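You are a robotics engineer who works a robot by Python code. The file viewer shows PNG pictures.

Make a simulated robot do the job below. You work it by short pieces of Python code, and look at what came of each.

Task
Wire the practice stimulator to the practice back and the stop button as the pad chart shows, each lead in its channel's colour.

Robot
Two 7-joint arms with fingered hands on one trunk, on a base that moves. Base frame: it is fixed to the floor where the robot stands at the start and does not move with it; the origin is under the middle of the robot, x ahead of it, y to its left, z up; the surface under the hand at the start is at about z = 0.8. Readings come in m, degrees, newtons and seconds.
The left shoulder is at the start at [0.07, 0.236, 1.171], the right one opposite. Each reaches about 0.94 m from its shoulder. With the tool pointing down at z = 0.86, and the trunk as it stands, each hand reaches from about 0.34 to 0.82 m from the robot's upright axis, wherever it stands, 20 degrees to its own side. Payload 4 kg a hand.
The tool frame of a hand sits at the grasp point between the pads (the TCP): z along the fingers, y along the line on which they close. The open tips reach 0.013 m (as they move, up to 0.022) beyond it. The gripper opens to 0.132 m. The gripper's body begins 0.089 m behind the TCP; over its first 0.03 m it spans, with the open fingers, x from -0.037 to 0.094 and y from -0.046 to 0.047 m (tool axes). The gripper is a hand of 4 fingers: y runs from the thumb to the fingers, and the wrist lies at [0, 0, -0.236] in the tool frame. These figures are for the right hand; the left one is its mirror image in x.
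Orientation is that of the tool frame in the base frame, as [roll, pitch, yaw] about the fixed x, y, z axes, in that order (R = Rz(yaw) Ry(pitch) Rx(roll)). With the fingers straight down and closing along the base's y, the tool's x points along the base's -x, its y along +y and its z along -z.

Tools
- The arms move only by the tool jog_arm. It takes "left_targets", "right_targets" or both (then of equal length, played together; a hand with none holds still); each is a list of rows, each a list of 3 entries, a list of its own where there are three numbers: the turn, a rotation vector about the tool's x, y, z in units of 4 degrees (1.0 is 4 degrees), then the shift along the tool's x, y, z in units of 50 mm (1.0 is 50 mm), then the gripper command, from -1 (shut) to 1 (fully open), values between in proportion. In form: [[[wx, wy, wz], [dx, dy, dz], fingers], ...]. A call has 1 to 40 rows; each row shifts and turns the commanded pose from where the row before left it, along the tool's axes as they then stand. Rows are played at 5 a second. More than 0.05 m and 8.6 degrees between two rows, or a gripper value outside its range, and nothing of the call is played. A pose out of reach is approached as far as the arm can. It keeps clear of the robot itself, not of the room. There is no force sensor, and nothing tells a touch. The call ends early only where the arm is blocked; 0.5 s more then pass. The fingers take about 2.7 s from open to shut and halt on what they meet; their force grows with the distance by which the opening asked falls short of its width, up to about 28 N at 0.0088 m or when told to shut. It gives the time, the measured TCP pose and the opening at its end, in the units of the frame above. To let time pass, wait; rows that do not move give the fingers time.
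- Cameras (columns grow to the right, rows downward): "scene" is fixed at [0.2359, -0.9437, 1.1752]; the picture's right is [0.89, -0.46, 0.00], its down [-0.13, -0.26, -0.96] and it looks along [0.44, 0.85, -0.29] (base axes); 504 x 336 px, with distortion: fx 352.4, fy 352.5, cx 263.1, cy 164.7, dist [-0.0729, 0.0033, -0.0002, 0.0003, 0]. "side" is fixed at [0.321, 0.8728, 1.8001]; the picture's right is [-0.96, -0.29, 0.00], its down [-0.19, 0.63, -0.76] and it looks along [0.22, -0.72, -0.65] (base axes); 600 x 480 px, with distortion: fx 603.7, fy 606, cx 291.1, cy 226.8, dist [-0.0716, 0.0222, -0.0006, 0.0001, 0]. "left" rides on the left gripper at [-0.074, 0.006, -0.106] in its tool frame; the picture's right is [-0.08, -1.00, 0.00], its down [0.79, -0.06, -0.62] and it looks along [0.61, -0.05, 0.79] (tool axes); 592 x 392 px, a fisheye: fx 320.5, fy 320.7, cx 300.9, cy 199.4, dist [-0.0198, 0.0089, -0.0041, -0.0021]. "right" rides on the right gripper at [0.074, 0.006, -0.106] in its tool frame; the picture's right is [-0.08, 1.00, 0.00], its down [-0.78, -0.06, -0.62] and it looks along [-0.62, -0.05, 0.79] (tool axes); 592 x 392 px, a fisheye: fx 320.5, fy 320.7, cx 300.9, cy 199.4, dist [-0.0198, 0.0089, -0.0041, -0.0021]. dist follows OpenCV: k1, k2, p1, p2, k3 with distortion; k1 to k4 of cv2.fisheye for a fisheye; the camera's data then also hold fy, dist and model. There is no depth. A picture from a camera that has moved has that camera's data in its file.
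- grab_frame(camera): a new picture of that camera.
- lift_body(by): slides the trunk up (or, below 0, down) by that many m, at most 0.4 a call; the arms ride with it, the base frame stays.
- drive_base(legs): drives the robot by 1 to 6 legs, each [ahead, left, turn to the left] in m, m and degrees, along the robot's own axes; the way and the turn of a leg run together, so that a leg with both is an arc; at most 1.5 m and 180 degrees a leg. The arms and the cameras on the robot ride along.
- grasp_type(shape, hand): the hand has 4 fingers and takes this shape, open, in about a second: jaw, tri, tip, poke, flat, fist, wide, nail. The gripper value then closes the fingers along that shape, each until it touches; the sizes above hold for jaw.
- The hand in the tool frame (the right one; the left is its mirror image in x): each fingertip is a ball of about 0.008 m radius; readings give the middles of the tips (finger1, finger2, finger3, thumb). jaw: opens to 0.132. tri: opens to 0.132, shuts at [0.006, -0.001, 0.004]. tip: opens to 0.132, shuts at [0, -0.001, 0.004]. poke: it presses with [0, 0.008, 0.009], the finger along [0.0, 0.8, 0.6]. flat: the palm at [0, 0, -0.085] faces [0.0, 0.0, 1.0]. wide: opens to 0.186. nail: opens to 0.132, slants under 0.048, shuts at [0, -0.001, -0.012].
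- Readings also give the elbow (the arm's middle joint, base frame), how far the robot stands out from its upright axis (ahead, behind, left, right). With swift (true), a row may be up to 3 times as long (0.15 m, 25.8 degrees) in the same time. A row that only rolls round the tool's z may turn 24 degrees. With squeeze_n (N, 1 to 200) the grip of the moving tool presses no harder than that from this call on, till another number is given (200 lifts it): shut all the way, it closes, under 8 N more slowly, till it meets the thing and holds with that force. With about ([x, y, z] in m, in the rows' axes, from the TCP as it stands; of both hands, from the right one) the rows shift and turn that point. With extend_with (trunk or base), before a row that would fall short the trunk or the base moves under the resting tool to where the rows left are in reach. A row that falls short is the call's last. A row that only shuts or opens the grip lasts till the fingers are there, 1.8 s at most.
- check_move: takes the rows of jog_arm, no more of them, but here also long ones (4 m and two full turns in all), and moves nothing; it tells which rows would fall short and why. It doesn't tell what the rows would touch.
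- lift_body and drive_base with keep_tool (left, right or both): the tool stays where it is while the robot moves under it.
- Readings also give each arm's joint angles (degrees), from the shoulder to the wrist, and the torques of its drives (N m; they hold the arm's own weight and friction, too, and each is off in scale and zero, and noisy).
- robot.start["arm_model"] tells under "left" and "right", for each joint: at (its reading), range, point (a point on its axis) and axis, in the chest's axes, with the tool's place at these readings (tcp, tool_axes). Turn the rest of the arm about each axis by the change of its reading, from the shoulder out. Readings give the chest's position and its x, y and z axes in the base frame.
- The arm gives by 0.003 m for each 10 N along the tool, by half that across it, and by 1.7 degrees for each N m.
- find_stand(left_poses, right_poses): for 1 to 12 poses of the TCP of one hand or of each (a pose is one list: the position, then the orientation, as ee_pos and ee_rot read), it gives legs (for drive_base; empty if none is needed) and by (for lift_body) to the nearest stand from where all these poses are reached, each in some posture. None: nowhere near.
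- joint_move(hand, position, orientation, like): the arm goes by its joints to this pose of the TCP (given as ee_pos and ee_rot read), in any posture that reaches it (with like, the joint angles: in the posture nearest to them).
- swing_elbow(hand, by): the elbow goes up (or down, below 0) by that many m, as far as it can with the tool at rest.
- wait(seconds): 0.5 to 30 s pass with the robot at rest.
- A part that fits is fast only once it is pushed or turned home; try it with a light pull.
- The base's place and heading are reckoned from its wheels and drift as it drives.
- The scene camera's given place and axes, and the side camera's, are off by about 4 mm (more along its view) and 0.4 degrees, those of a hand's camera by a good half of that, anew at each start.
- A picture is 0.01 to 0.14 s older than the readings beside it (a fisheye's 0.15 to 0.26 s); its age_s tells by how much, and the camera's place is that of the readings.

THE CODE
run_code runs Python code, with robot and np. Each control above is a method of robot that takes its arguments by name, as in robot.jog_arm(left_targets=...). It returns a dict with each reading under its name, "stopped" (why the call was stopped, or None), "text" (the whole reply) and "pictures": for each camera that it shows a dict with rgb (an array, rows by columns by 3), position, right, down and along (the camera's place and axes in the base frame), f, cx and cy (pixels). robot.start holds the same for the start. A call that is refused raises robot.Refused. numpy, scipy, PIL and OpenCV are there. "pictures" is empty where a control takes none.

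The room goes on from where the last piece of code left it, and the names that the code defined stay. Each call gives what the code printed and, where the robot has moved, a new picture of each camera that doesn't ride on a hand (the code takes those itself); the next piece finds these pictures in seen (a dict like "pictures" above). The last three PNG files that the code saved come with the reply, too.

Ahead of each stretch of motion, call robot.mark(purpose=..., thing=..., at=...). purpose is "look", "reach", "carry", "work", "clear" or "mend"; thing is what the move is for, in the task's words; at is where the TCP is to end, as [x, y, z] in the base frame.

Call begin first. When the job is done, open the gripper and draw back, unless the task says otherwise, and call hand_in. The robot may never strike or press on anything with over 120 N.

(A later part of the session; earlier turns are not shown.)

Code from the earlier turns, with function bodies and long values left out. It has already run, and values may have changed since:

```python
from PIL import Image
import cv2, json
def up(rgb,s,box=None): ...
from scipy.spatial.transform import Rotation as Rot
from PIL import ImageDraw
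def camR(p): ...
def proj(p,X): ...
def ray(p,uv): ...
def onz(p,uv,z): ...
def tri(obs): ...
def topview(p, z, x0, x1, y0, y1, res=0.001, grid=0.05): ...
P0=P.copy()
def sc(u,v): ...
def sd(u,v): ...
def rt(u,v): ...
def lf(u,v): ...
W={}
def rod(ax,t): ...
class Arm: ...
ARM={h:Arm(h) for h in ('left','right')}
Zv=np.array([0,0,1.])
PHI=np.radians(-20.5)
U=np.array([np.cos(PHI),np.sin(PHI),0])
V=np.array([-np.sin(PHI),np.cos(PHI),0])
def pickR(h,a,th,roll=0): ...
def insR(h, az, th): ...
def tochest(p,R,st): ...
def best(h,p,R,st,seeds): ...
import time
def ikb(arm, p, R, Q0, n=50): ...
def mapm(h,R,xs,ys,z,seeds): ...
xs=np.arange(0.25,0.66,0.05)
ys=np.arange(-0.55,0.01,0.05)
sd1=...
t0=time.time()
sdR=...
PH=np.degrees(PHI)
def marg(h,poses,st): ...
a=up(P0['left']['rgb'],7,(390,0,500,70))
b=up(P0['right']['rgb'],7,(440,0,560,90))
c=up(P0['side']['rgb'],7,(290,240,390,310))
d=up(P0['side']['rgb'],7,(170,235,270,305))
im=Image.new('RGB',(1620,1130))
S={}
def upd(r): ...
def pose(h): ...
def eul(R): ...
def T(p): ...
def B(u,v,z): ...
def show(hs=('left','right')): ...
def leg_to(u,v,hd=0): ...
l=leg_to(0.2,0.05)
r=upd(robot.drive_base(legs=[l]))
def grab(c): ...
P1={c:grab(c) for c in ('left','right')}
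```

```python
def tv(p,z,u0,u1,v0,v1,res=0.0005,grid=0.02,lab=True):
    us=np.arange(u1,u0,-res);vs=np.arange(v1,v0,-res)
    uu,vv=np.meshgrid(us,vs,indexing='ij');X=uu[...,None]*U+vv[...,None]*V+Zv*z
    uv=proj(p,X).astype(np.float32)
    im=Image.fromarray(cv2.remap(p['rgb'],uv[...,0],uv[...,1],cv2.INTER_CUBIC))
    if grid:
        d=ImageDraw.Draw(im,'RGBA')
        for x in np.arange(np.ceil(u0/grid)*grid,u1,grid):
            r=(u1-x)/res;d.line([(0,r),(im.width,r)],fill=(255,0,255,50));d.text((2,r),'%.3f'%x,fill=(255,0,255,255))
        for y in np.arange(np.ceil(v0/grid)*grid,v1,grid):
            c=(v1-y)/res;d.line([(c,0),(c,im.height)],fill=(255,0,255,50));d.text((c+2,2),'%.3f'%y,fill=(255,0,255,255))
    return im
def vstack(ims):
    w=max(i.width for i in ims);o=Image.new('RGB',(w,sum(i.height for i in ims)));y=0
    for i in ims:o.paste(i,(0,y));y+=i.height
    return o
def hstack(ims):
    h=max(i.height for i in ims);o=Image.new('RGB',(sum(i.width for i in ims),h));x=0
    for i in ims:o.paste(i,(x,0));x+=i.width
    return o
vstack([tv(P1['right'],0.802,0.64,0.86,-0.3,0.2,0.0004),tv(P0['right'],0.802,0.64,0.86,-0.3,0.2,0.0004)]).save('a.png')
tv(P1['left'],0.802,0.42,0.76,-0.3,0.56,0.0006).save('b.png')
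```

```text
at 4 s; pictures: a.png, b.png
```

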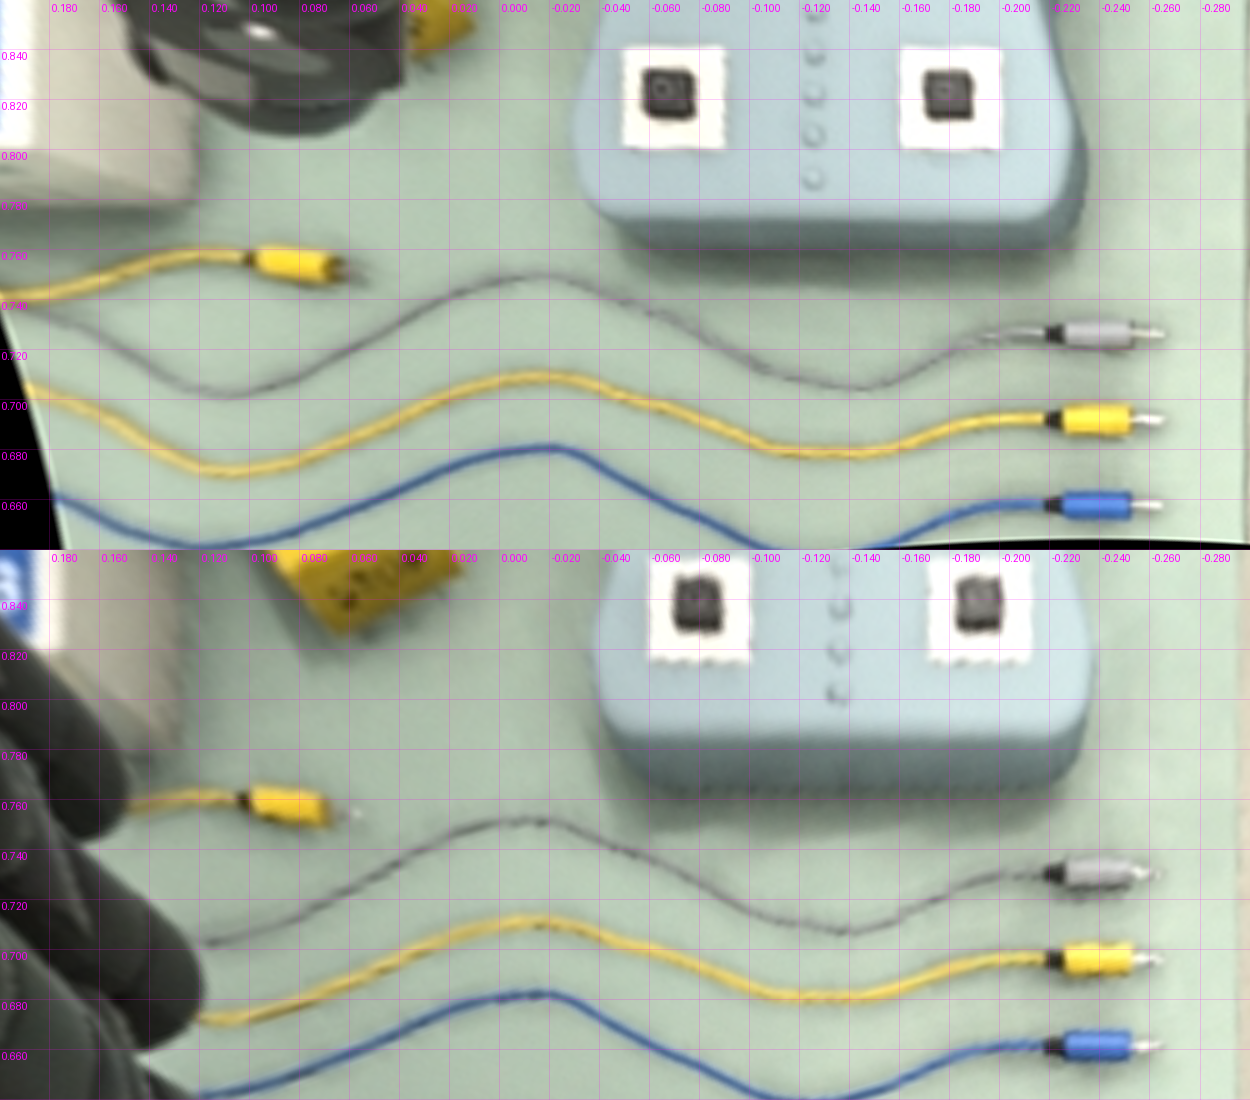

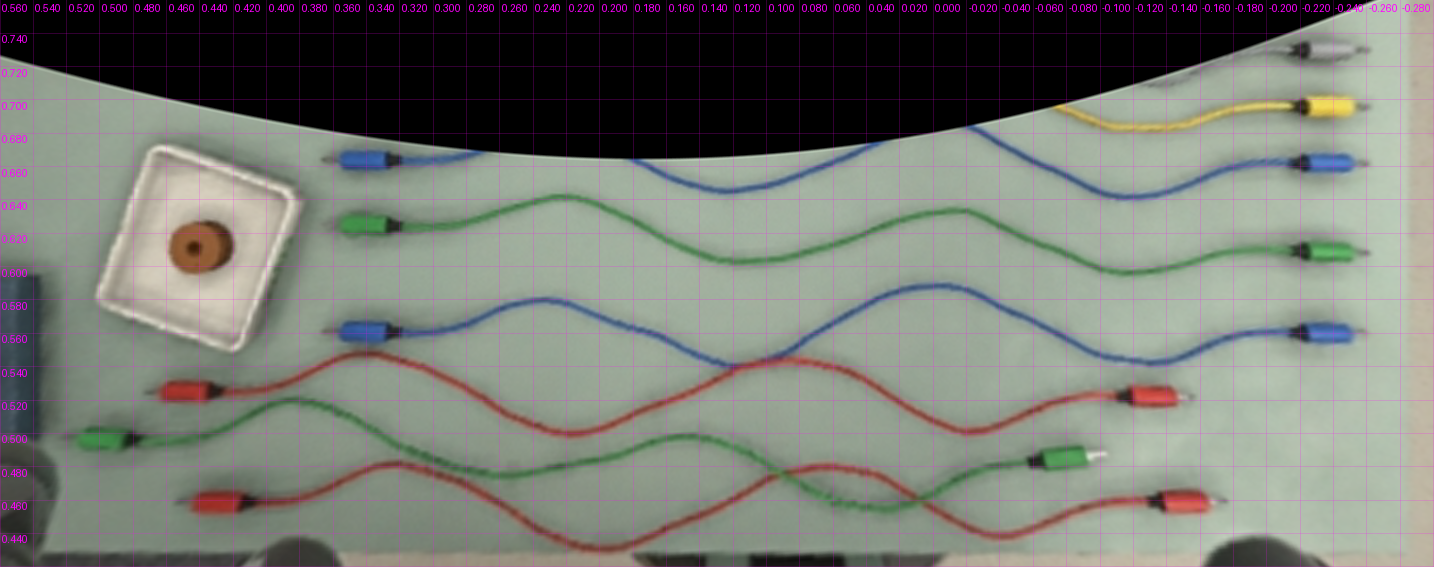

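```python
PICS=[]
def shot(h):
    r=robot.grab_frame(camera=h);p=dict(r['pictures'][h]);p['h']=h;p['tp'],p['tR']=pose(h);p['tips']=np.array(S[h+'_fingertips']);p['w']=S[h+'_grip_width'];p['i']=len(PICS);PICS.append(p);return p
for h in('left','right'):
    p=shot(h);print(h,p['tR'].T@(p['position']-p['tp']),(camR(p)@p['tR']).round(4).tolist())
GR={'left':1.0,'right':1.0}
def gcmd(w): return float(np.clip(2*w/0.132-1,-1,1))
def dirv(deg): return np.cos(np.radians(deg))*U+np.sin(np.radians(deg))*V   # table-frame heading
def rows_from(p,R,seq):
    rows=[]
    for p2,R2,g in seq:
        w=np.degrees(Rot.from_matrix(R.T@R2).as_rotvec())/4;d=R.T@(p2-p)/0.05
        rows.append([[round(float(x),4) for x in w],[round(float(x),4) for x in d],round(float(g),4)]);p,R=p2,R2
    return rows
Rg=pickR('right',dirv(-94),42,3)
pre=B(0.726,-0.225,0.885)
pc,Rc=tochest(pre,Rg,(0.207,0.044,-0.5,1.44))
Q,m,el=ikb(ARM['right'],np.array([pc]*4),np.array([Rg]*0+[Rc]*4),np.array(sdR));print(np.degrees(Q).round(),m,el)
r=upd(robot.lift_body(by=0.27,keep_tool='both'));show()
like=np.degrees(Q[m.argmax()]).round(1).tolist()
r=upd(robot.joint_move(hand='right',position=pre.round(4).tolist(),orientation=eul(Rg),like=like));show()
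print(pose('right')[0]-pre,np.degrees(Rot.from_matrix(Rg.T@pose('right')[1]).as_rotvec()))
p=shot('right');up(p['rgb'],2).save('r.png')
```

```text
left [-0.0738  0.0046 -0.1046] [[-0.0774, -0.997, 0.0011], [0.7835, -0.0615, -0.6184], [0.6166, -0.047, 0.7859]]
right [ 0.0729  0.006  -0.1045] [[-0.0758, 0.9971, 0.001], [-0.7852, -0.0591, -0.6164], [-0.6146, -0.0475, 0.7874]]
[[  28.   12.  -38.   66.  -28. -109. -123.]
 [  70.   -3. -133.   42.  -84.   -6.  -32.]
 [  28.   12.  -38.   66.  -28. -109. -123.]
 [  70.   -3. -133.   42.  -84.   -6.  -32.]] [5.8615 0.     5.8589 0.    ] [[ 0.2489 -0.2861 -0.2921]
 [ 0.3838 -0.1926 -0.1377]
 [ 0.2489 -0.2861 -0.2921]
 [ 0.3838 -0.1926 -0.1377]]
left uvz [0.6099 0.1034 1.1318] rot [179.9, -0.1, 159.0] w 0.1319 q [111.3, 19.8, -112.7, 122.1, -66.8, 9.1, -79.8]
right uvz [ 0.6991 -0.3229  1.1129] rot [179.9, -0.1, 158.9] w 0.1318 q [-48.0, 136.2, 23.5, 108.0, -49.1, 17.7, 53.3]
t 8.6 base [0.2041, -0.0246, -21.0] chest [0.206  0.0459 1.4386]
left uvz [0.6101 0.1053 1.1327] rot [179.9, 0.0, 159.0] w 0.1319 q [111.3, 19.8, -112.7, 122.1, -66.8, 9.1, -79.8]
right uvz [ 0.7261 -0.2266  0.8834] rot [176.1, -41.7, -112.1] w 0.1318 q [27.3, 11.6, -36.7, 66.3, -31.2, -109.6, -120.7]
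t 14.7 base [0.2041, -0.0246, -21.0] chest [0.2069 0.0471 1.4392]
[-0.0004 -0.0015 -0.0016] [-0.0648 -0.2442  0.2057]
at 15 s; pictures: scene, side, r.png
```

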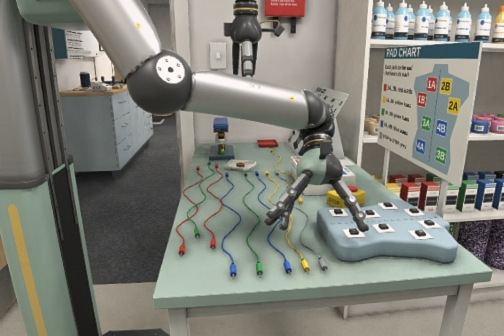

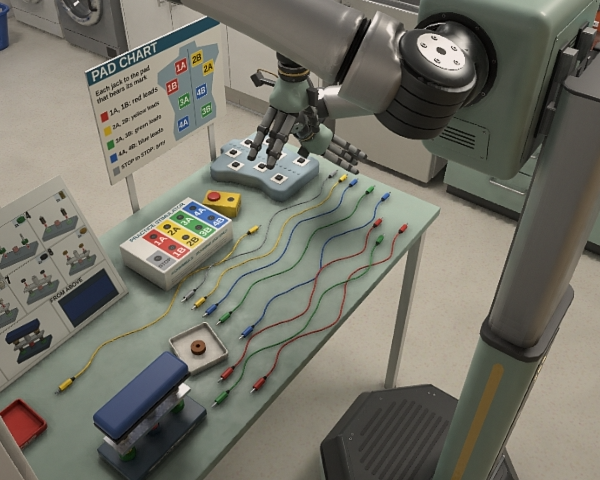

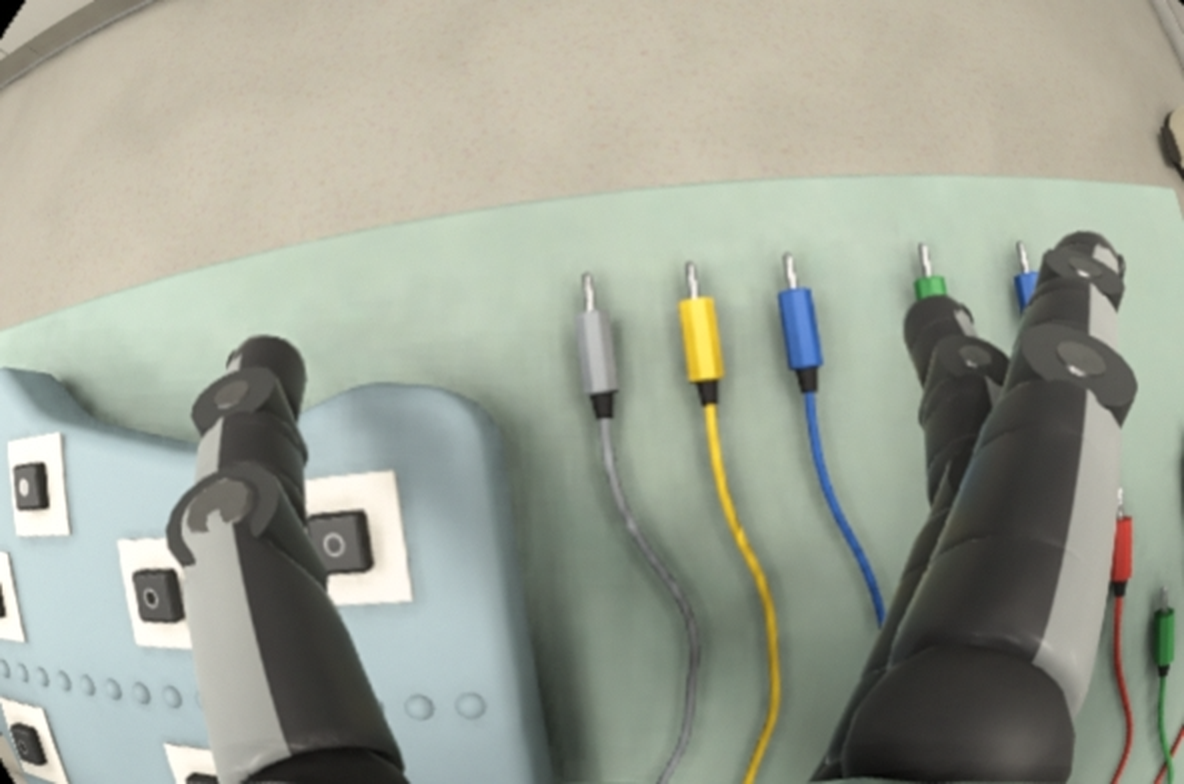

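```python
def zoom(p,c,w,h=None,s=8,ticks=10,marks=()):
    h=h or w;x0=int(round(c[0]-w/2));y0=int(round(c[1]-h/2))
    im=up(p['rgb'],s,(x0,y0,x0+w,y0+h));d=ImageDraw.Draw(im,'RGBA')
    for x in range((x0//ticks+1)*ticks,x0+w,ticks):
        X=(x-x0+.5)*s;d.line([(X,0),(X,im.height)],fill=(255,0,255,45));d.text((X+2,1),str(x),fill=(255,0,255,255))
    for y in range((y0//ticks+1)*ticks,y0+h,ticks):
        Y=(y-y0+.5)*s;d.line([(0,Y),(im.width,Y)],fill=(255,0,255,45));d.text((1,Y+1),str(y),fill=(255,0,255,255))
    for m in marks:
        X=(m[0]-x0+.5)*s;Y=(m[1]-y0+.5)*s;d.line([(X-5,Y),(X+5,Y)],fill=(0,255,255,255));d.line([(X,Y-5),(X,Y+5)],fill=(0,255,255,255))
    return im
hstack([zoom(PICS[2],(350,165),140,100,8),zoom(PICS[2],(168,272),50,50,10)]).save('a.png')
vstack([tv(PICS[1],0.802,0.64,0.76,-0.28,-0.18,0.0002,0.01),tv(PICS[2],0.802,0.64,0.76,-0.28,-0.18,0.0002,0.01)]).save('b.png')
print([T(PICS[i]['position']) for i in (1,2)])
```

```text
[array([ 0.6273, -0.3156,  1.2193]), array([ 0.7276, -0.209 ,  1.0119])]
at 15 s; pictures: a.png, b.png
```

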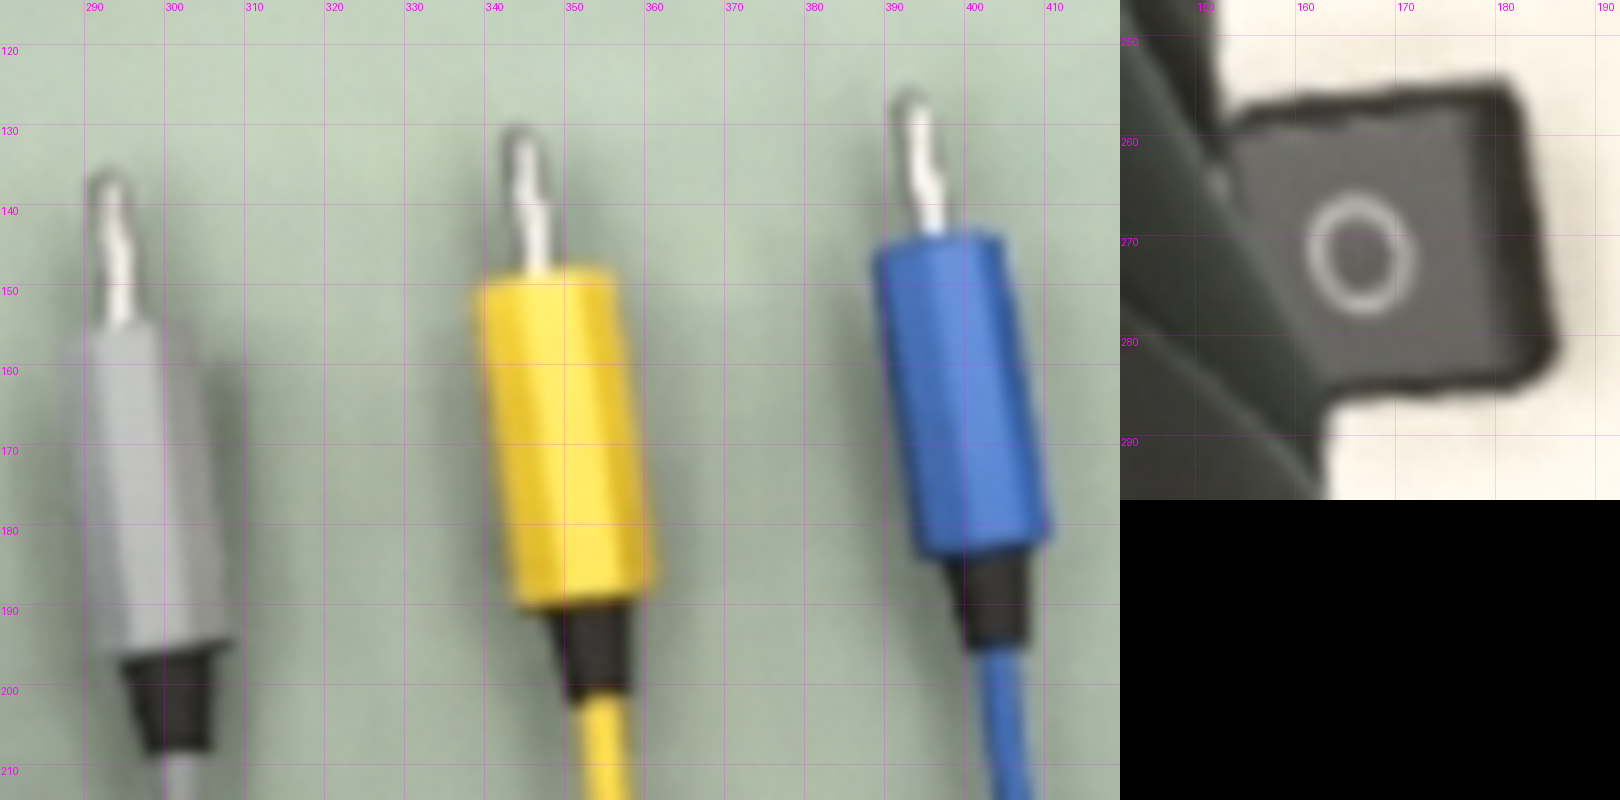

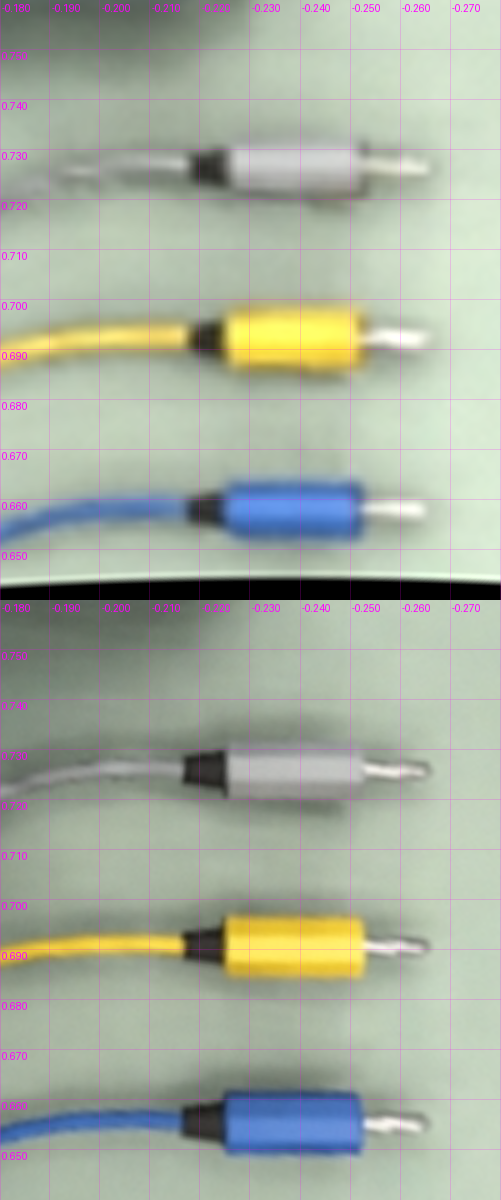

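```python
from scipy.spatial.transform import Slerp
def shot(h):
    r=robot.grab_frame(camera=h);p=dict(r['pictures'][h]);p['h']=h
    if h+'_ee_pos' in r: upd(r)
    p['tp'],p['tR']=pose(h);p['tips']=np.array(S[h+'_fingertips']);p['w']=S[h+'_grip_width'];p['i']=len(PICS);PICS.append(p);return p
def ang(R1,R2): return np.degrees(np.linalg.norm(Rot.from_matrix(R1.T@R2).as_rotvec()))
def interp(p1,R1,p2,R2,t): return p1+(p2-p1)*t, R1@Rot.from_rotvec(Rot.from_matrix(R1.T@R2).as_rotvec()*t).as_matrix()
def line(h,p2,R2,n,g=None,start=None,ease=True):
    p1,R1=start or pose(h);g=GR[h] if g is None else g
    ts=np.arange(1,n+1)/n
    if ease: ts=0.5*ts+0.5*(0.5-0.5*np.cos(np.pi*ts))
    return [interp(p1,R1,p2,R2,t)+(g,) for t in ts]
def play(seqs,check=False,**kw):
    n=max(len(s) for s in seqs.values());a={}
    for h,s in seqs.items():
        s=list(s)+[s[-1]]*(n-len(s));a[h+'_targets']=rows_from(*pose(h),s)
    if check: return robot.check_move(**a)
    r=upd(robot.jog_arm(**a,**kw))
    for h,s in seqs.items():
        GR[h]=s[-1][2];p,R=pose(h)
        print(h,'err mm',(T(p-s[-1][0])*1000).round(1),'deg',np.degrees(Rot.from_matrix(s[-1][1].T@R).as_rotvec()).round(2),'w',S[h+'_grip_width'],'q',np.round(S[h+'_joint angles']))
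    return r
r=robot.grab_frame(camera='right');print(r.keys())
Rg=pickR('right',dirv(-93),42,3)
tg=B(0.7245,-0.232,0.842)
s=line('right',tg,Rg,6,gcmd(0.026))
print(play({'right':s},check=True)['text'])
r=play({'right':s+[s[-1]]*4});print(r['text'][:300]);print(S['right_fingertips'])
p=shot('right');up(p['rgb'],2).save('r.png');print(p['tR'].T@(p['position']-p['tp']))
```

```text
dict_keys(['stopped', 'text', 'taken', 'pictures'])
every row is in reach
right fingertips at the last pose, as now bent (base frame): [[0.504, -0.441, 0.871], [0.528, -0.443, 0.844], [0.516, -0.409, 0.84], [0.666, -0.502, 0.837]]
right err mm [ 0.9 -1.1  3.7] deg [-0.04  0.32  0.76] w 0.0398 q [  30.   12.  -43.   58.  -30. -102. -118.]
t: 17.1
left_ee_pos: [0.6072, -0.1155, 1.1318]
left_ee_rot: [179.9, 0.0, 159.0]
left_grip_width: 0.1319
left_shape: tip
left_fingertips: [[-0.0232, 0.1027, -0.0123], [-0.0003, 0.0747, 0.0048], [0.0229, 0.1027, -0.0119], [-0.0004, -0.0756, 0.004]]
left_joint angles: [111.3, 19.8, -112.7, 122.2, -66.9
[[0.023, 0.0986, -0.0093], [0.0003, 0.0206, 0.0047], [-0.0224, 0.0998, -0.0089], [-0.0004, -0.0368, 0.0038]]
[ 0.0723  0.0059 -0.1059]
at 18 s; pictures: scene, side, r.png
```

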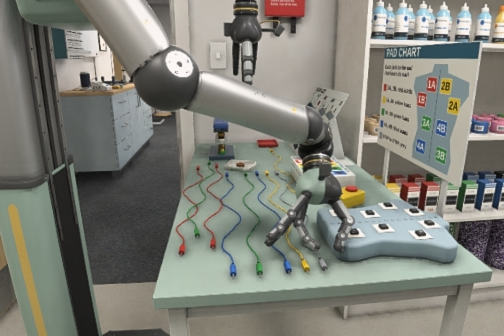

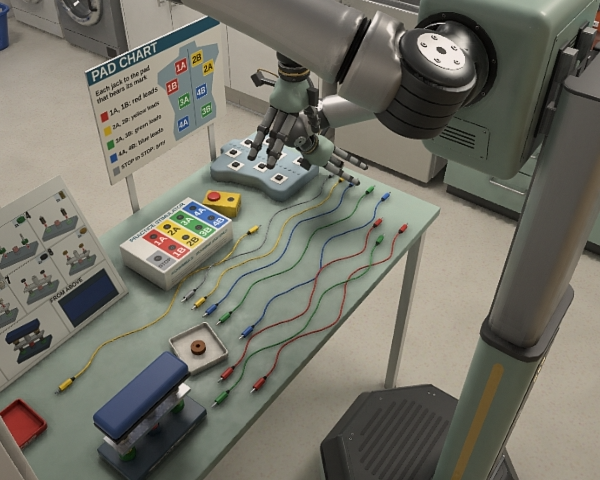

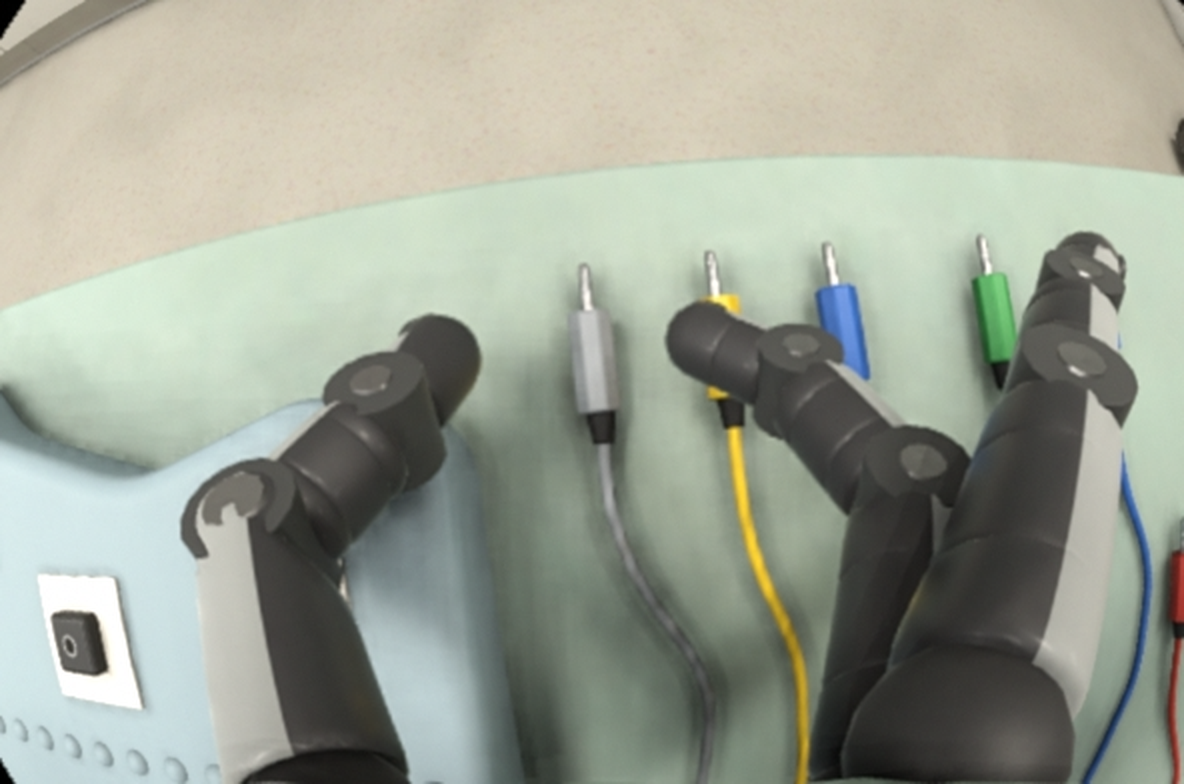

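```python
robot.mark(purpose='mend',thing='grey lead',at=(pose('right')[0]+[0,0,0.02]).round(3).tolist())
s=line('right',pose('right')[0]+[0,0,0.02],Rg,3)
r=play({'right':s});print(S['right_fingertips'])
p=shot('right');up(p['rgb'],2).save('r.png')
def tray(p,uv):  # ray in tool frame with the nominal mount
    h=p['h'];q=dict(p);q.update(CAMT[h]);return q['position'],ray(q,uv)
CAMT={'right':dict(position=np.array([0.074,0.006,-0.106]),right=np.array([-0.0775,0.997,0.0]),down=np.array([-0.785,-0.061,-0.617]),along=np.array([-0.615,-0.048,0.787])),
      'left':dict(position=np.array([-0.074,0.006,-0.106]),right=np.array([-0.0775,-0.997,0.0]),down=np.array([0.785,-0.061,-0.617]),along=np.array([0.615,-0.048,0.787]))}
def onx(p,uv,x):
    o,d=tray(p,uv);return o+d*(x-o[0])/d[0]
for n,uv,x in [('fDIP',(800,345),.0095),('fPIP',(921,462),.0105),('ftip',(703,340),0),('tDIP',(370,380),.0105),('tPIP',(230,495),.0115),('ttip',(437,357),0),('f1DIP',(1084,265),.0325),('f1PIP',(1079,359),.0335)]:
    print(n,onx(PICS[3],np.array(uv)/2-.25,x))
print(T(onz(PICS[2],(75.3,299),0.845)),T(onz(PICS[3],(34.8,323),0.845)))
```

```text
right err mm [-2.1  1.9 -2.3] deg [ 0.23 -0.26 -0.92] w 0.0259 q [  28.   12.  -39.   63.  -32. -106. -120.]
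[[0.0232, 0.1018, -0.0124], [-0.0001, 0.0202, 0.0046], [-0.0224, 0.1021, -0.0114], [-0.0002, -0.0218, 0.0041]]
fDIP [ 0.0095  0.0372 -0.0109]
fPIP [ 0.0105  0.0481 -0.0443]
ftip [0.     0.0215 0.0069]
tDIP [ 0.0105 -0.0421 -0.0147]
tPIP [ 0.0115 -0.0588 -0.045 ]
ttip [ 0.     -0.036   0.0073]
f1DIP [ 0.0325  0.0871 -0.0233]
f1PIP [ 0.0335  0.0635 -0.0519]
[ 0.8801 -0.1743  0.845 ] [ 0.8829 -0.1739  0.845 ]
at 19 s; pictures: scene, side, r.png
```

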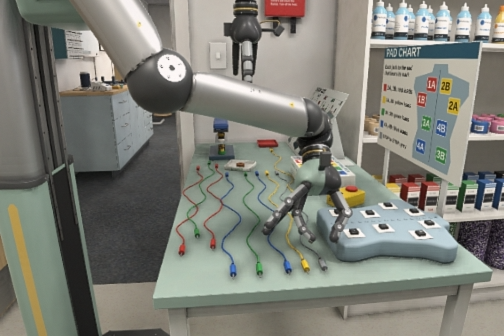

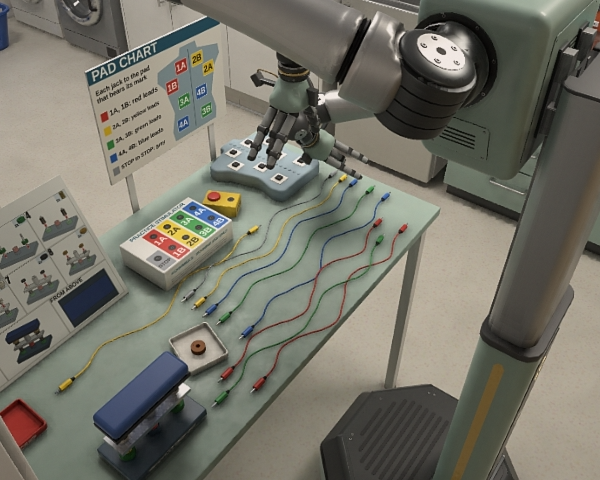

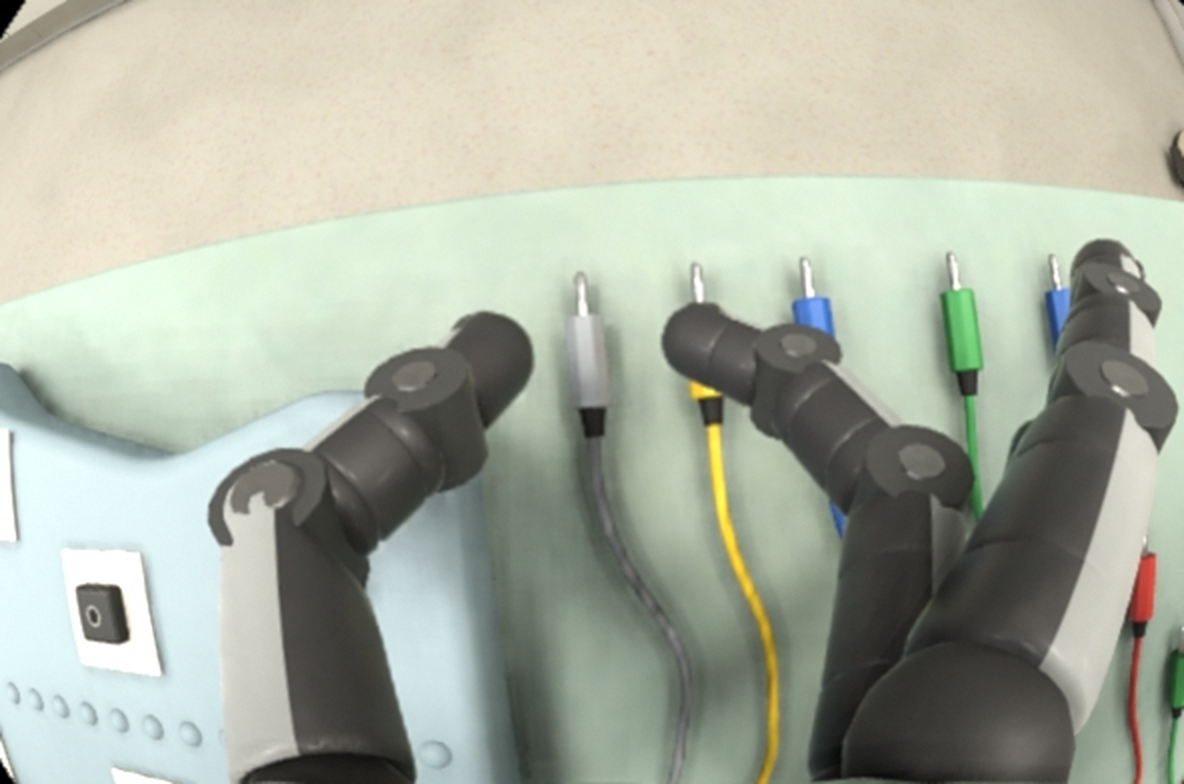

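```python
from scipy import ndimage as ndi
def samp(img,uv):
    uv=np.asarray(uv,float)
    if img.ndim==2: return ndi.map_coordinates(img,[uv[...,1],uv[...,0]],order=1,mode='nearest')
    return np.stack([samp(img[...,k],uv) for k in range(3)],-1)
def tcam(p):
    q=dict(p);q.update(CAMT[p['h']]);return q
def tipedge(p,k,angs):
    q=tcam(p);c=proj(q,p['tips'][k]);r=320*0.008/np.linalg.norm(p['tips'][k]-q['position'])
    g=ndi.gaussian_filter(p['rgb'].astype(float).mean(2),0.5);pts=[]
    for a in np.radians(angs):
        d=np.array([np.cos(a),np.sin(a)]);ts=np.arange(r*0.5,r*1.6,0.1);v=samp(g,c+ts[:,None]*d);dv=ndi.gaussian_filter1d(v,4,order=1)
        i=dv.argmax()
        if dv[i]>2 : pts.append(c+ts[i]*d)
    return c,np.array(pts)
ims=[];TE=[]
for i,k,angs in [(2,3,range(-110,30,8)),(2,1,range(-220,-110,8)),(3,3,range(-100,40,8)),(3,1,range(-230,-100,8)),(4,3,range(-100,40,8)),(4,1,range(-230,-100,8)),(0,3,range(-200,-70,8)),(0,1,range(-90,40,8))]:
    c,pts=tipedge(PICS[i],k,list(angs));TE.append((i,k,pts));ims.append(zoom(PICS[i],c,64,64,5,marks=list(pts)+[c]))
    q=tcam(PICS[i]);D=np.array([ray(q,u) for u in pts]);n=np.linalg.lstsq(D,np.ones(len(D)),rcond=None)[0];a=np.arccos(1/np.linalg.norm(n));n/=np.linalg.norm(n)
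    t=PICS[i]['tips'][k]-q['position'];L=np.linalg.norm(t)
    print(i,k,'radius at nominal range',round(L*np.sin(a),5),'centre',q['position']+n*L,'read',PICS[i]['tips'][k],'px',proj(q,q['position']+n*L).round(1),c.round(1))
vstack([hstack(ims[:4]),hstack(ims[4:])]).save('a.png')
for p in PICS: print(p['h'],p['tR'].T@(p['position']-p['tp']),(camR(p)@p['tR'])[2])
```

```text
2 3 radius at nominal range 0.00981 centre [ 0.0014 -0.0782  0.003 ] read [-0.0005 -0.0756  0.0037] px [132.7 188.4] [139.2 190.3]
2 1 radius at nominal range 0.00921 centre [0.001  0.0766 0.0046] read [-0.0006  0.0743  0.005 ] px [470.7 165.4] [465.3 168. ]
3 3 radius at nominal range 0.01006 centre [ 0.0007 -0.036   0.0048] read [-0.0004 -0.0368  0.0038] px [216.8 180.1] [215.1 183.7]
3 1 radius at nominal range 0.0079 centre [0.0012 0.0213 0.0052] read [0.0003 0.0206 0.0047] px [351.3 169.7] [349.7 172.1]
4 3 radius at nominal range 0.00977 centre [ 0.0007 -0.024   0.0041] read [-0.0002 -0.0218  0.0041] px [243.3 179. ] [248.8 180.4]
4 1 radius at nominal range 0.00802 centre [0.0009 0.0206 0.0052] read [-0.0001  0.0202  0.0046] px [349.7 170.3] [348.8 173.1]
0 3 radius at nominal range 0.01003 centre [-0.0007 -0.0749  0.0047] read [-0.0004 -0.0756  0.004 ] px [461.4 186.9] [463.  188.4]
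0 1 radius at nominal range 0.00786 centre [-0.0019  0.0767  0.0046] read [-0.0003  0.0747  0.0048] px [130.7 163.6] [135.2 166.6]
left [-0.0738  0.0046 -0.1046] [ 0.6166 -0.047   0.7859]
right [ 0.0729  0.006  -0.1045] [-0.6146 -0.0475  0.7874]
right [ 0.0724  0.0064 -0.1074] [-0.6148 -0.0477  0.7873]
right [ 0.0723  0.0059 -0.1059] [-0.6141 -0.0448  0.788 ]
right [ 0.0731  0.0047 -0.1056] [-0.6156 -0.0464  0.7867]
at 19 s; pictures: a.png
```

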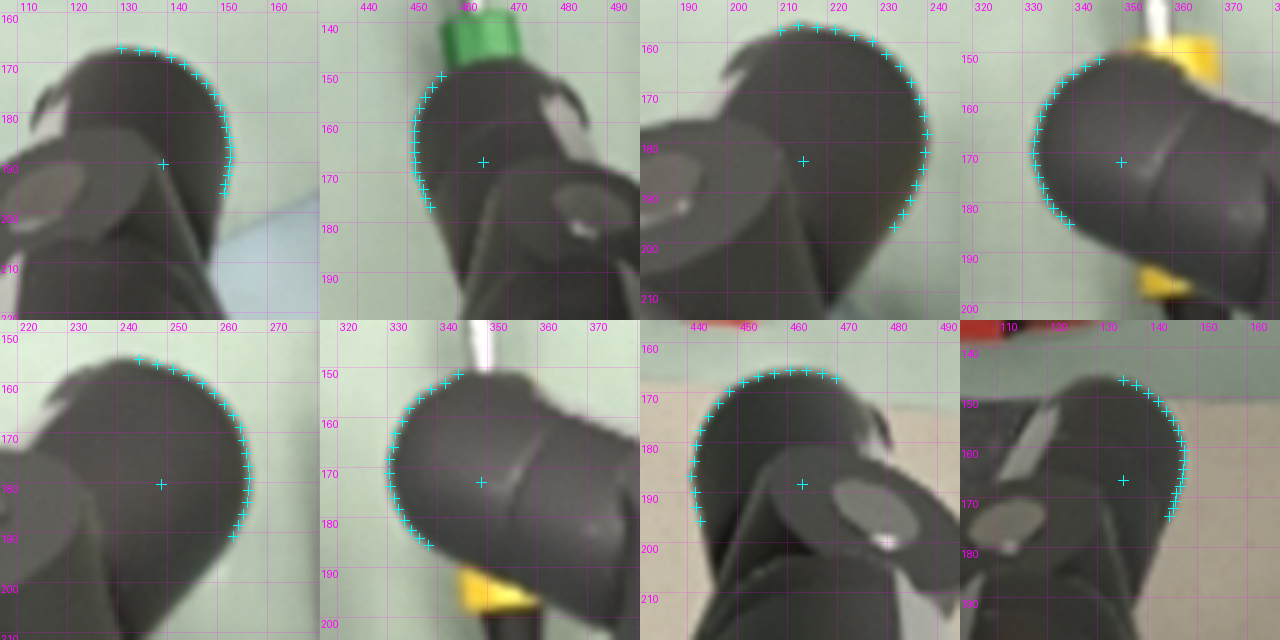

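```python
def comp(c,m,t):
    return c[0]+c[1]@(m[1].T@(t[0]-m[0])), c[1]@m[1].T@t[1]
c0=(pre,pickR('right',dirv(-94),42,3))
c1=comp(c0,(PICS[2]['tp'],PICS[2]['tR']),(tg,Rg))
c2=comp(c1,(PICS[3]['tp'],PICS[3]['tR']),(PICS[3]['tp']+[0,0,0.02],Rg))
def campose(p):
    Rt=camR(p).T@camR(CAMT[p['h']]);return p['position']-Rt@CAMT[p['h']]['position'],Rt
for c,p in ((c0,PICS[2]),(c1,PICS[3]),(c2,PICS[4])):
    print('meas-cmd',(T(p['tp']-c[0])*1000).round(1),np.degrees(Rot.from_matrix(c[1].T@p['tR']).as_rotvec()).round(2),'cam-cmd',(T(campose(p)[0]-c[0])*1000).round(1),np.degrees(Rot.from_matrix(c[1].T@campose(p)[1]).as_rotvec()).round(2))
for i in range(3):
    q=robot.grab_frame(camera='right')['pictures']['right'];print(q['position'],q['along'])
print(PICS[4]['position'])
def colscore(rgb,col):
    r,g,b=[rgb[...,k].astype(float) for k in range(3)];s=r+g+b+30
    return {'b':(b-r)/s,'y':((r+g)/2-b)/s,'g':(g-(r+b)/2)/s,'r':(r-(g+b)/2)/s}[col]
def blob(p,X,col,rad=0.017):
    c=proj(p,X);R=rad*320/np.linalg.norm(X-p['position']);s=4
    xs=np.arange(c[0]-R-4,c[0]+R+4,1/s);ys=np.arange(c[1]-R-4,c[1]+R+4,1/s);G=np.stack(np.meshgrid(xs,ys),-1)
    im=samp(p['rgb'].astype(float),G);sc_=colscore(im,col);hi=np.percentile(sc_,92);lo=np.median(sc_)
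    m=(sc_>(hi+lo)/2)
    m=ndi.binary_opening(m,np.ones((3,3)),iterations=max(1,int(R*s*0.12)))
    lab,n=ndi.label(m);k=lab[len(ys)//2,len(xs)//2] or (np.bincount(lab.ravel())[1:].argmax()+1)
    m=ndi.binary_fill_holes(lab==k);return G[m].mean(0),G[m]
for col,u in (('y',0.691),('b',0.6555),('g',0.603)):
    X=B(u,-0.239,0.803);obs=[]
    for i in (0,1,2,3,4):
        if (col,i) in (('y',3),('y',4),('b',3),('b',4),('g',1),('g',2)): continue
        c,_=blob(PICS[i],X,col);obs.append((PICS[i],c));print(col,i,c.round(1),T(onz(PICS[i],c,0.803)),T(ray(PICS[i],c)/-ray(PICS[i],c)[2]))
    X,e=tri(obs);print('  tri',T(X),e)
```

```text
meas-cmd [ 0.1 -1.6 -1.6] [-0.06 -0.24  0.21] cam-cmd [-0.1  0.6 -1.6] [ 0.04 -0.22  0.05]
meas-cmd [ 1.1 -2.5  2.1] [-0.1   0.08  0.97] cam-cmd [ 0.7 -1.5  0.9] [-0.26  0.15  0.89]
meas-cmd [-1.2 -0.6 -0.2] [ 0.14 -0.18  0.05] cam-cmd [-0.1 -0.1 -1.2] [-0.04 -0.23  0.15]
[ 0.6053 -0.4566  0.9909] [-0.0369 -0.0535 -0.9979]
[ 0.6053 -0.4566  0.9909] [-0.0369 -0.0535 -0.9979]
[ 0.6053 -0.4566  0.9909] [-0.0369 -0.0535 -0.9979]
[ 0.6053 -0.4566  0.9909]
y 0 [526.8  30. ] [ 0.6962 -0.2355  0.803 ] [ 0.026  -0.7921 -1.    ]
y 1 [365.3  34.9] [ 0.6921 -0.2385  0.803 ] [ 0.1555  0.1852 -1.    ]
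y 2 [350.2 170.1] [ 0.691  -0.2379  0.803 ] [-0.1753 -0.1383 -1.    ]
  tri [ 0.6931 -0.2379  0.801 ] [array([-0.1,  1.9]), array([0.2, 0.5]), array([-3.6,  0.9])]
b 0 [522.2  49.6] [ 0.6624 -0.2358  0.803 ] [-0.0521 -0.7927 -1.    ]
b 1 [364.5   9.6] [ 0.6579 -0.2384  0.803 ] [ 0.0734  0.1853 -1.    ]
b 2 [399.6 164.3] [ 0.6559 -0.238   0.803 ] [-0.3431 -0.1387 -1.    ]
  tri [ 0.6588 -0.2377  0.8024] [array([0.1, 2.3]), array([0.5, 0.6]), array([-4.1,  1. ])]
g 0 [514.1  79.9] [ 0.6092 -0.236   0.803 ] [-0.1749 -0.7933 -1.    ]
g 3 [497.1 158.6] [ 0.601  -0.2388  0.803 ] [-0.7372 -0.1389 -1.    ]
g 4 [480.6 165.3] [ 0.6009 -0.2386  0.803 ] [-0.6703 -0.122  -1.    ]
  tri [ 0.6066 -0.2368  0.8076] [array([1.4, 2.6]), array([-2.3,  2.6]), array([-2.8,  2.2])]
at 19 s; pictures: none, as the robot has not moved
```

```python
CMD={'right':c2}
def line(h,p2,R2,n,g=None,start=None,ease=True):
    p1,R1=(start or CMD[h])[:2];g=GR[h] if g is None else g
    ts=np.arange(1,n+1)/n
    if ease: ts=0.5*ts+0.5*(0.5-0.5*np.cos(np.pi*ts))
    return [interp(p1,R1,p2,R2,t)+(g,) for t in ts]
def play(seqs,check=False,quiet=False,**kw):
    n=max(len(s) for s in seqs.values());a={};new={}
    for h,s in seqs.items():
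        s=list(s)+[s[-1]]*(n-len(s));rows=rows_from(*CMD[h],s);a[h+'_targets']=rows
        p,R=CMD[h]
        for w,d,g in rows: p=p+R@np.array(d)*0.05;R=R@Rot.from_rotvec(np.radians(np.array(w)*4)).as_matrix()
        new[h]=(p,R)
    if check: return robot.check_move(**a)['text']
    r=upd(robot.jog_arm(**a,**kw))
    for h,s in seqs.items():
        GR[h]=s[-1][2];p,R=pose(h);CMD[h]=new[h]
        if not quiet: print(h,'err mm',(T(p-s[-1][0])*1000).round(1),'deg',np.degrees(Rot.from_matrix(s[-1][1].T@R).as_rotvec()).round(2),'w',S[h+'_grip_width'],'q',np.round(S[h+'_joint angles']))
    if r['stopped']: print(r['text'][:600])
    return r
_shot=shot
def shot(h):
    p=_shot(h);p['cmd']=CMD.get(h);return p
for c,i in ((c0,2),(c1,3),(c2,4)): PICS[i]['cmd']=c
TH=43;ROLL=2.5
RL=pickR('left',dirv(90),TH,ROLL);RR=pickR('right',dirv(-90),TH,ROLL)
preL=B(0.661,0.333,0.89)
pc,Rc=tochest(preL,RL,(0.207,0.046,-0.5,1.44))
Q,m,el=ikb(ARM['left'],np.array([pc]*4),np.array([Rc]*4),np.array(sdR));print(np.degrees(Q).round(),m,el)
robot.mark(purpose='reach',thing='blue lead',at=B(0.661,0.333,0.81).round(3).tolist())
if m.max()>0:
    r=upd(robot.joint_move(hand='left',position=preL.round(4).tolist(),orientation=eul(RL),like=np.degrees(Q[0]).round(1).tolist()));show()
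    CMD['left']=(preL.round(4),Rot.from_euler('xyz',eul(RL),degrees=True).as_matrix())
    pl=shot('left');up(pl['rgb'],2).save('l.png')
```

```text
[[  18.   23.  -46.   87.  -10. -113. -135.]
 [  77.    4. -139.   74.  -82.   -8.  -12.]
 [  17.   23.  -45.   87.  -11. -113. -135.]
 [  77.    4. -139.   74.  -82.   -8.  -12.]] [2.0212 2.4447 1.9963 2.4447] [[ 0.1871  0.3517 -0.306 ]
 [ 0.4     0.2416 -0.1018]
 [ 0.1867  0.3511 -0.3065]
 [ 0.4     0.2416 -0.1018]]
left uvz [0.6626 0.3322 0.8906] rot [176.6, 43.0, -112.6] w 0.1319 q [17.9, 23.4, -46.4, 87.1, -8.1, -113.3, -136.2]
right uvz [ 0.7235 -0.231   0.8635] rot [175.4, -41.6, -109.6] w 0.0259 q [27.8, 12.4, -39.4, 63.3, -31.2, -105.7, -120.7]
t 23.3 base [0.2041, -0.0246, -21.0] chest [0.2062 0.0464 1.4397]
at 23 s; pictures: scene, side, l.png
```

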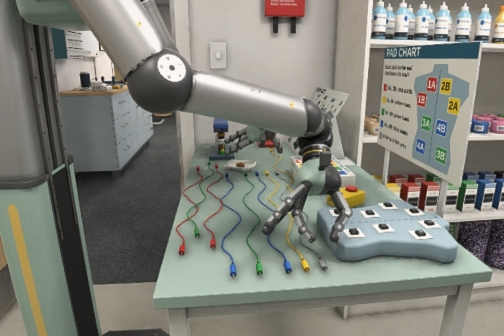

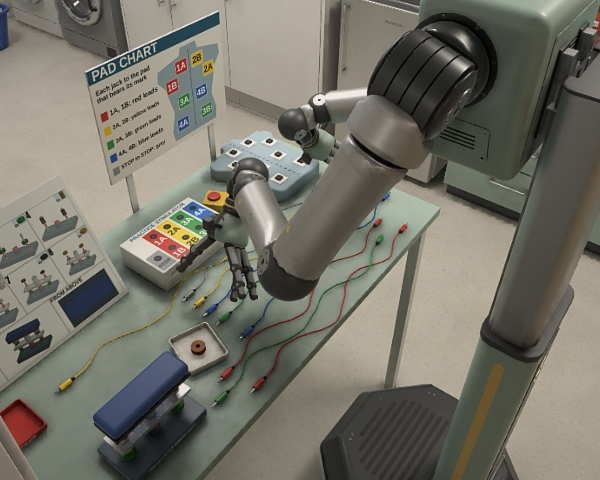

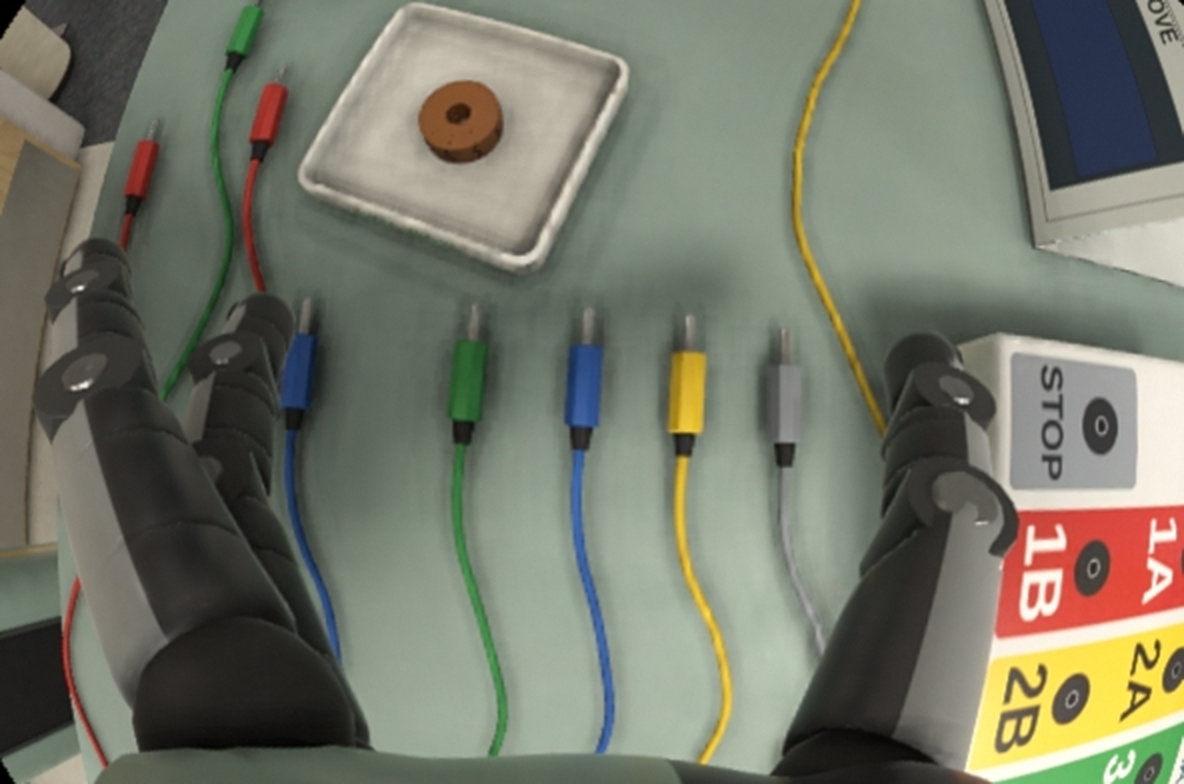

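```python
PIN=np.array([0,0,0.0045])
def plugfit(p,X,col,z):
    c,G=blob(p,X,col);Pw=np.array([onz(p,g,z) for g in G[::7]]);C=onz(p,c,z)
    w,v=np.linalg.eigh(np.cov(T(Pw)[:,:2].T));d=v[:,1]
    return C,np.degrees(np.arctan2(d[1],d[0]))%180,np.sqrt(12*w)
for col,u in (('y',0.695),('b',0.661),('g',0.622)):
    C,a,sz=plugfit(PICS[5],B(u,0.34,0.803),col,0.803);print(col,T(C),a,sz,T(ray(PICS[5],proj(PICS[5],C))/-ray(PICS[5],proj(PICS[5],C))[2]))
    if col=='b':CL=C
for col,u in (('b',0.663),('g',0.625),('b',0.561)):
    C,a,sz=plugfit(PICS[0],B(u,0.34,0.803),col,0.803);print('v0',col,T(C),a,sz,T(ray(PICS[0],proj(PICS[0],C))/-ray(PICS[0],proj(PICS[0],C))[2]))
CR,a,sz=plugfit(PICS[2],B(0.656,-0.238,0.803),'b',0.803);print(T(CR),a,sz)
def pickpos(C,R,a,ztip,back=0.0045):
    q=C-a*back;q[2]=ztip;return q-R@PIN
tL=pickpos(CL,RL,V,0.832);tR=pickpos(CR,RR,-V,0.832)
seq={'left':line('left',tL,RL,12,gcmd(0.017)),'right':line('right',tR,RR,12,gcmd(0.017))}
t=play(seq,check=True);print(t)
if t.startswith('every'):
    r=play(seq);pl=shot('left');pr=shot('right');print(S['left_fingertips'],S['right_fingertips'])
    hstack([zoom(pl,(296,190),260,160,3,20),zoom(pr,(296,190),260,160,3,20)]).save('a.png')
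```

```text
y [0.6905 0.3368 0.803 ] 88.91621254980878 [0.0117 0.0279] [ 0.1368  0.108  -1.    ]
b [0.6555 0.337  0.803 ] 90.51483306898895 [0.0111 0.0275] [-0.0262  0.1088 -1.    ]
g [0.6156 0.3362 0.803 ] 89.09812857439485 [0.0116 0.0271] [-0.2119  0.1055 -1.    ]
v0 b [0.664  0.3407 0.803 ] 89.51129774260517 [0.0111 0.028 ] [-0.0484  0.539  -1.    ]
v0 g [0.6253 0.3406 0.803 ] 88.24625577035631 [0.0117 0.0277] [-0.1378  0.5388 -1.    ]
v0 b [0.5613 0.3405 0.803 ] 89.32638148763036 [0.0121 0.028 ] [-0.2856  0.5384 -1.    ]
[ 0.6559 -0.238   0.803 ] 89.0512089175513 [0.0122 0.0273]
every row is in reach
left fingertips at the last pose, as now bent (base frame): [[0.637, 0.122, 0.864], [0.661, 0.108, 0.835], [0.624, 0.091, 0.833], [0.802, 0.055, 0.829]]
right fingertips at the last pose, as now bent (base frame): [[0.436, -0.418, 0.864], [0.514, -0.442, 0.833], [0.447, -0.386, 0.833], [0.555, -0.455, 0.832]]
left err mm [ 0.8  0.4 -0.7] deg [-0.14 -0.04 -0.17] w 0.0181 q [  19.   21.  -50.   77.   -8. -106. -132.]
right err mm [-0.2 -0.1  0.9] deg [-0.37 -0.25  0.08] w 0.0168 q [  19.   17.  -43.   74.  -32. -107. -115.]
[[-0.0237, 0.1009, -0.0112], [0.0, 0.0155, 0.0049], [0.0231, 0.101, -0.0109], [-0.0002, -0.0204, 0.0036]] [[0.0232, 0.1018, -0.0124], [-0.0008, 0.0156, 0.0046], [-0.0234, 0.1028, -0.0118], [-0.0001, -0.0183, 0.0026]]
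at 26 s; pictures: scene, side, a.png
```

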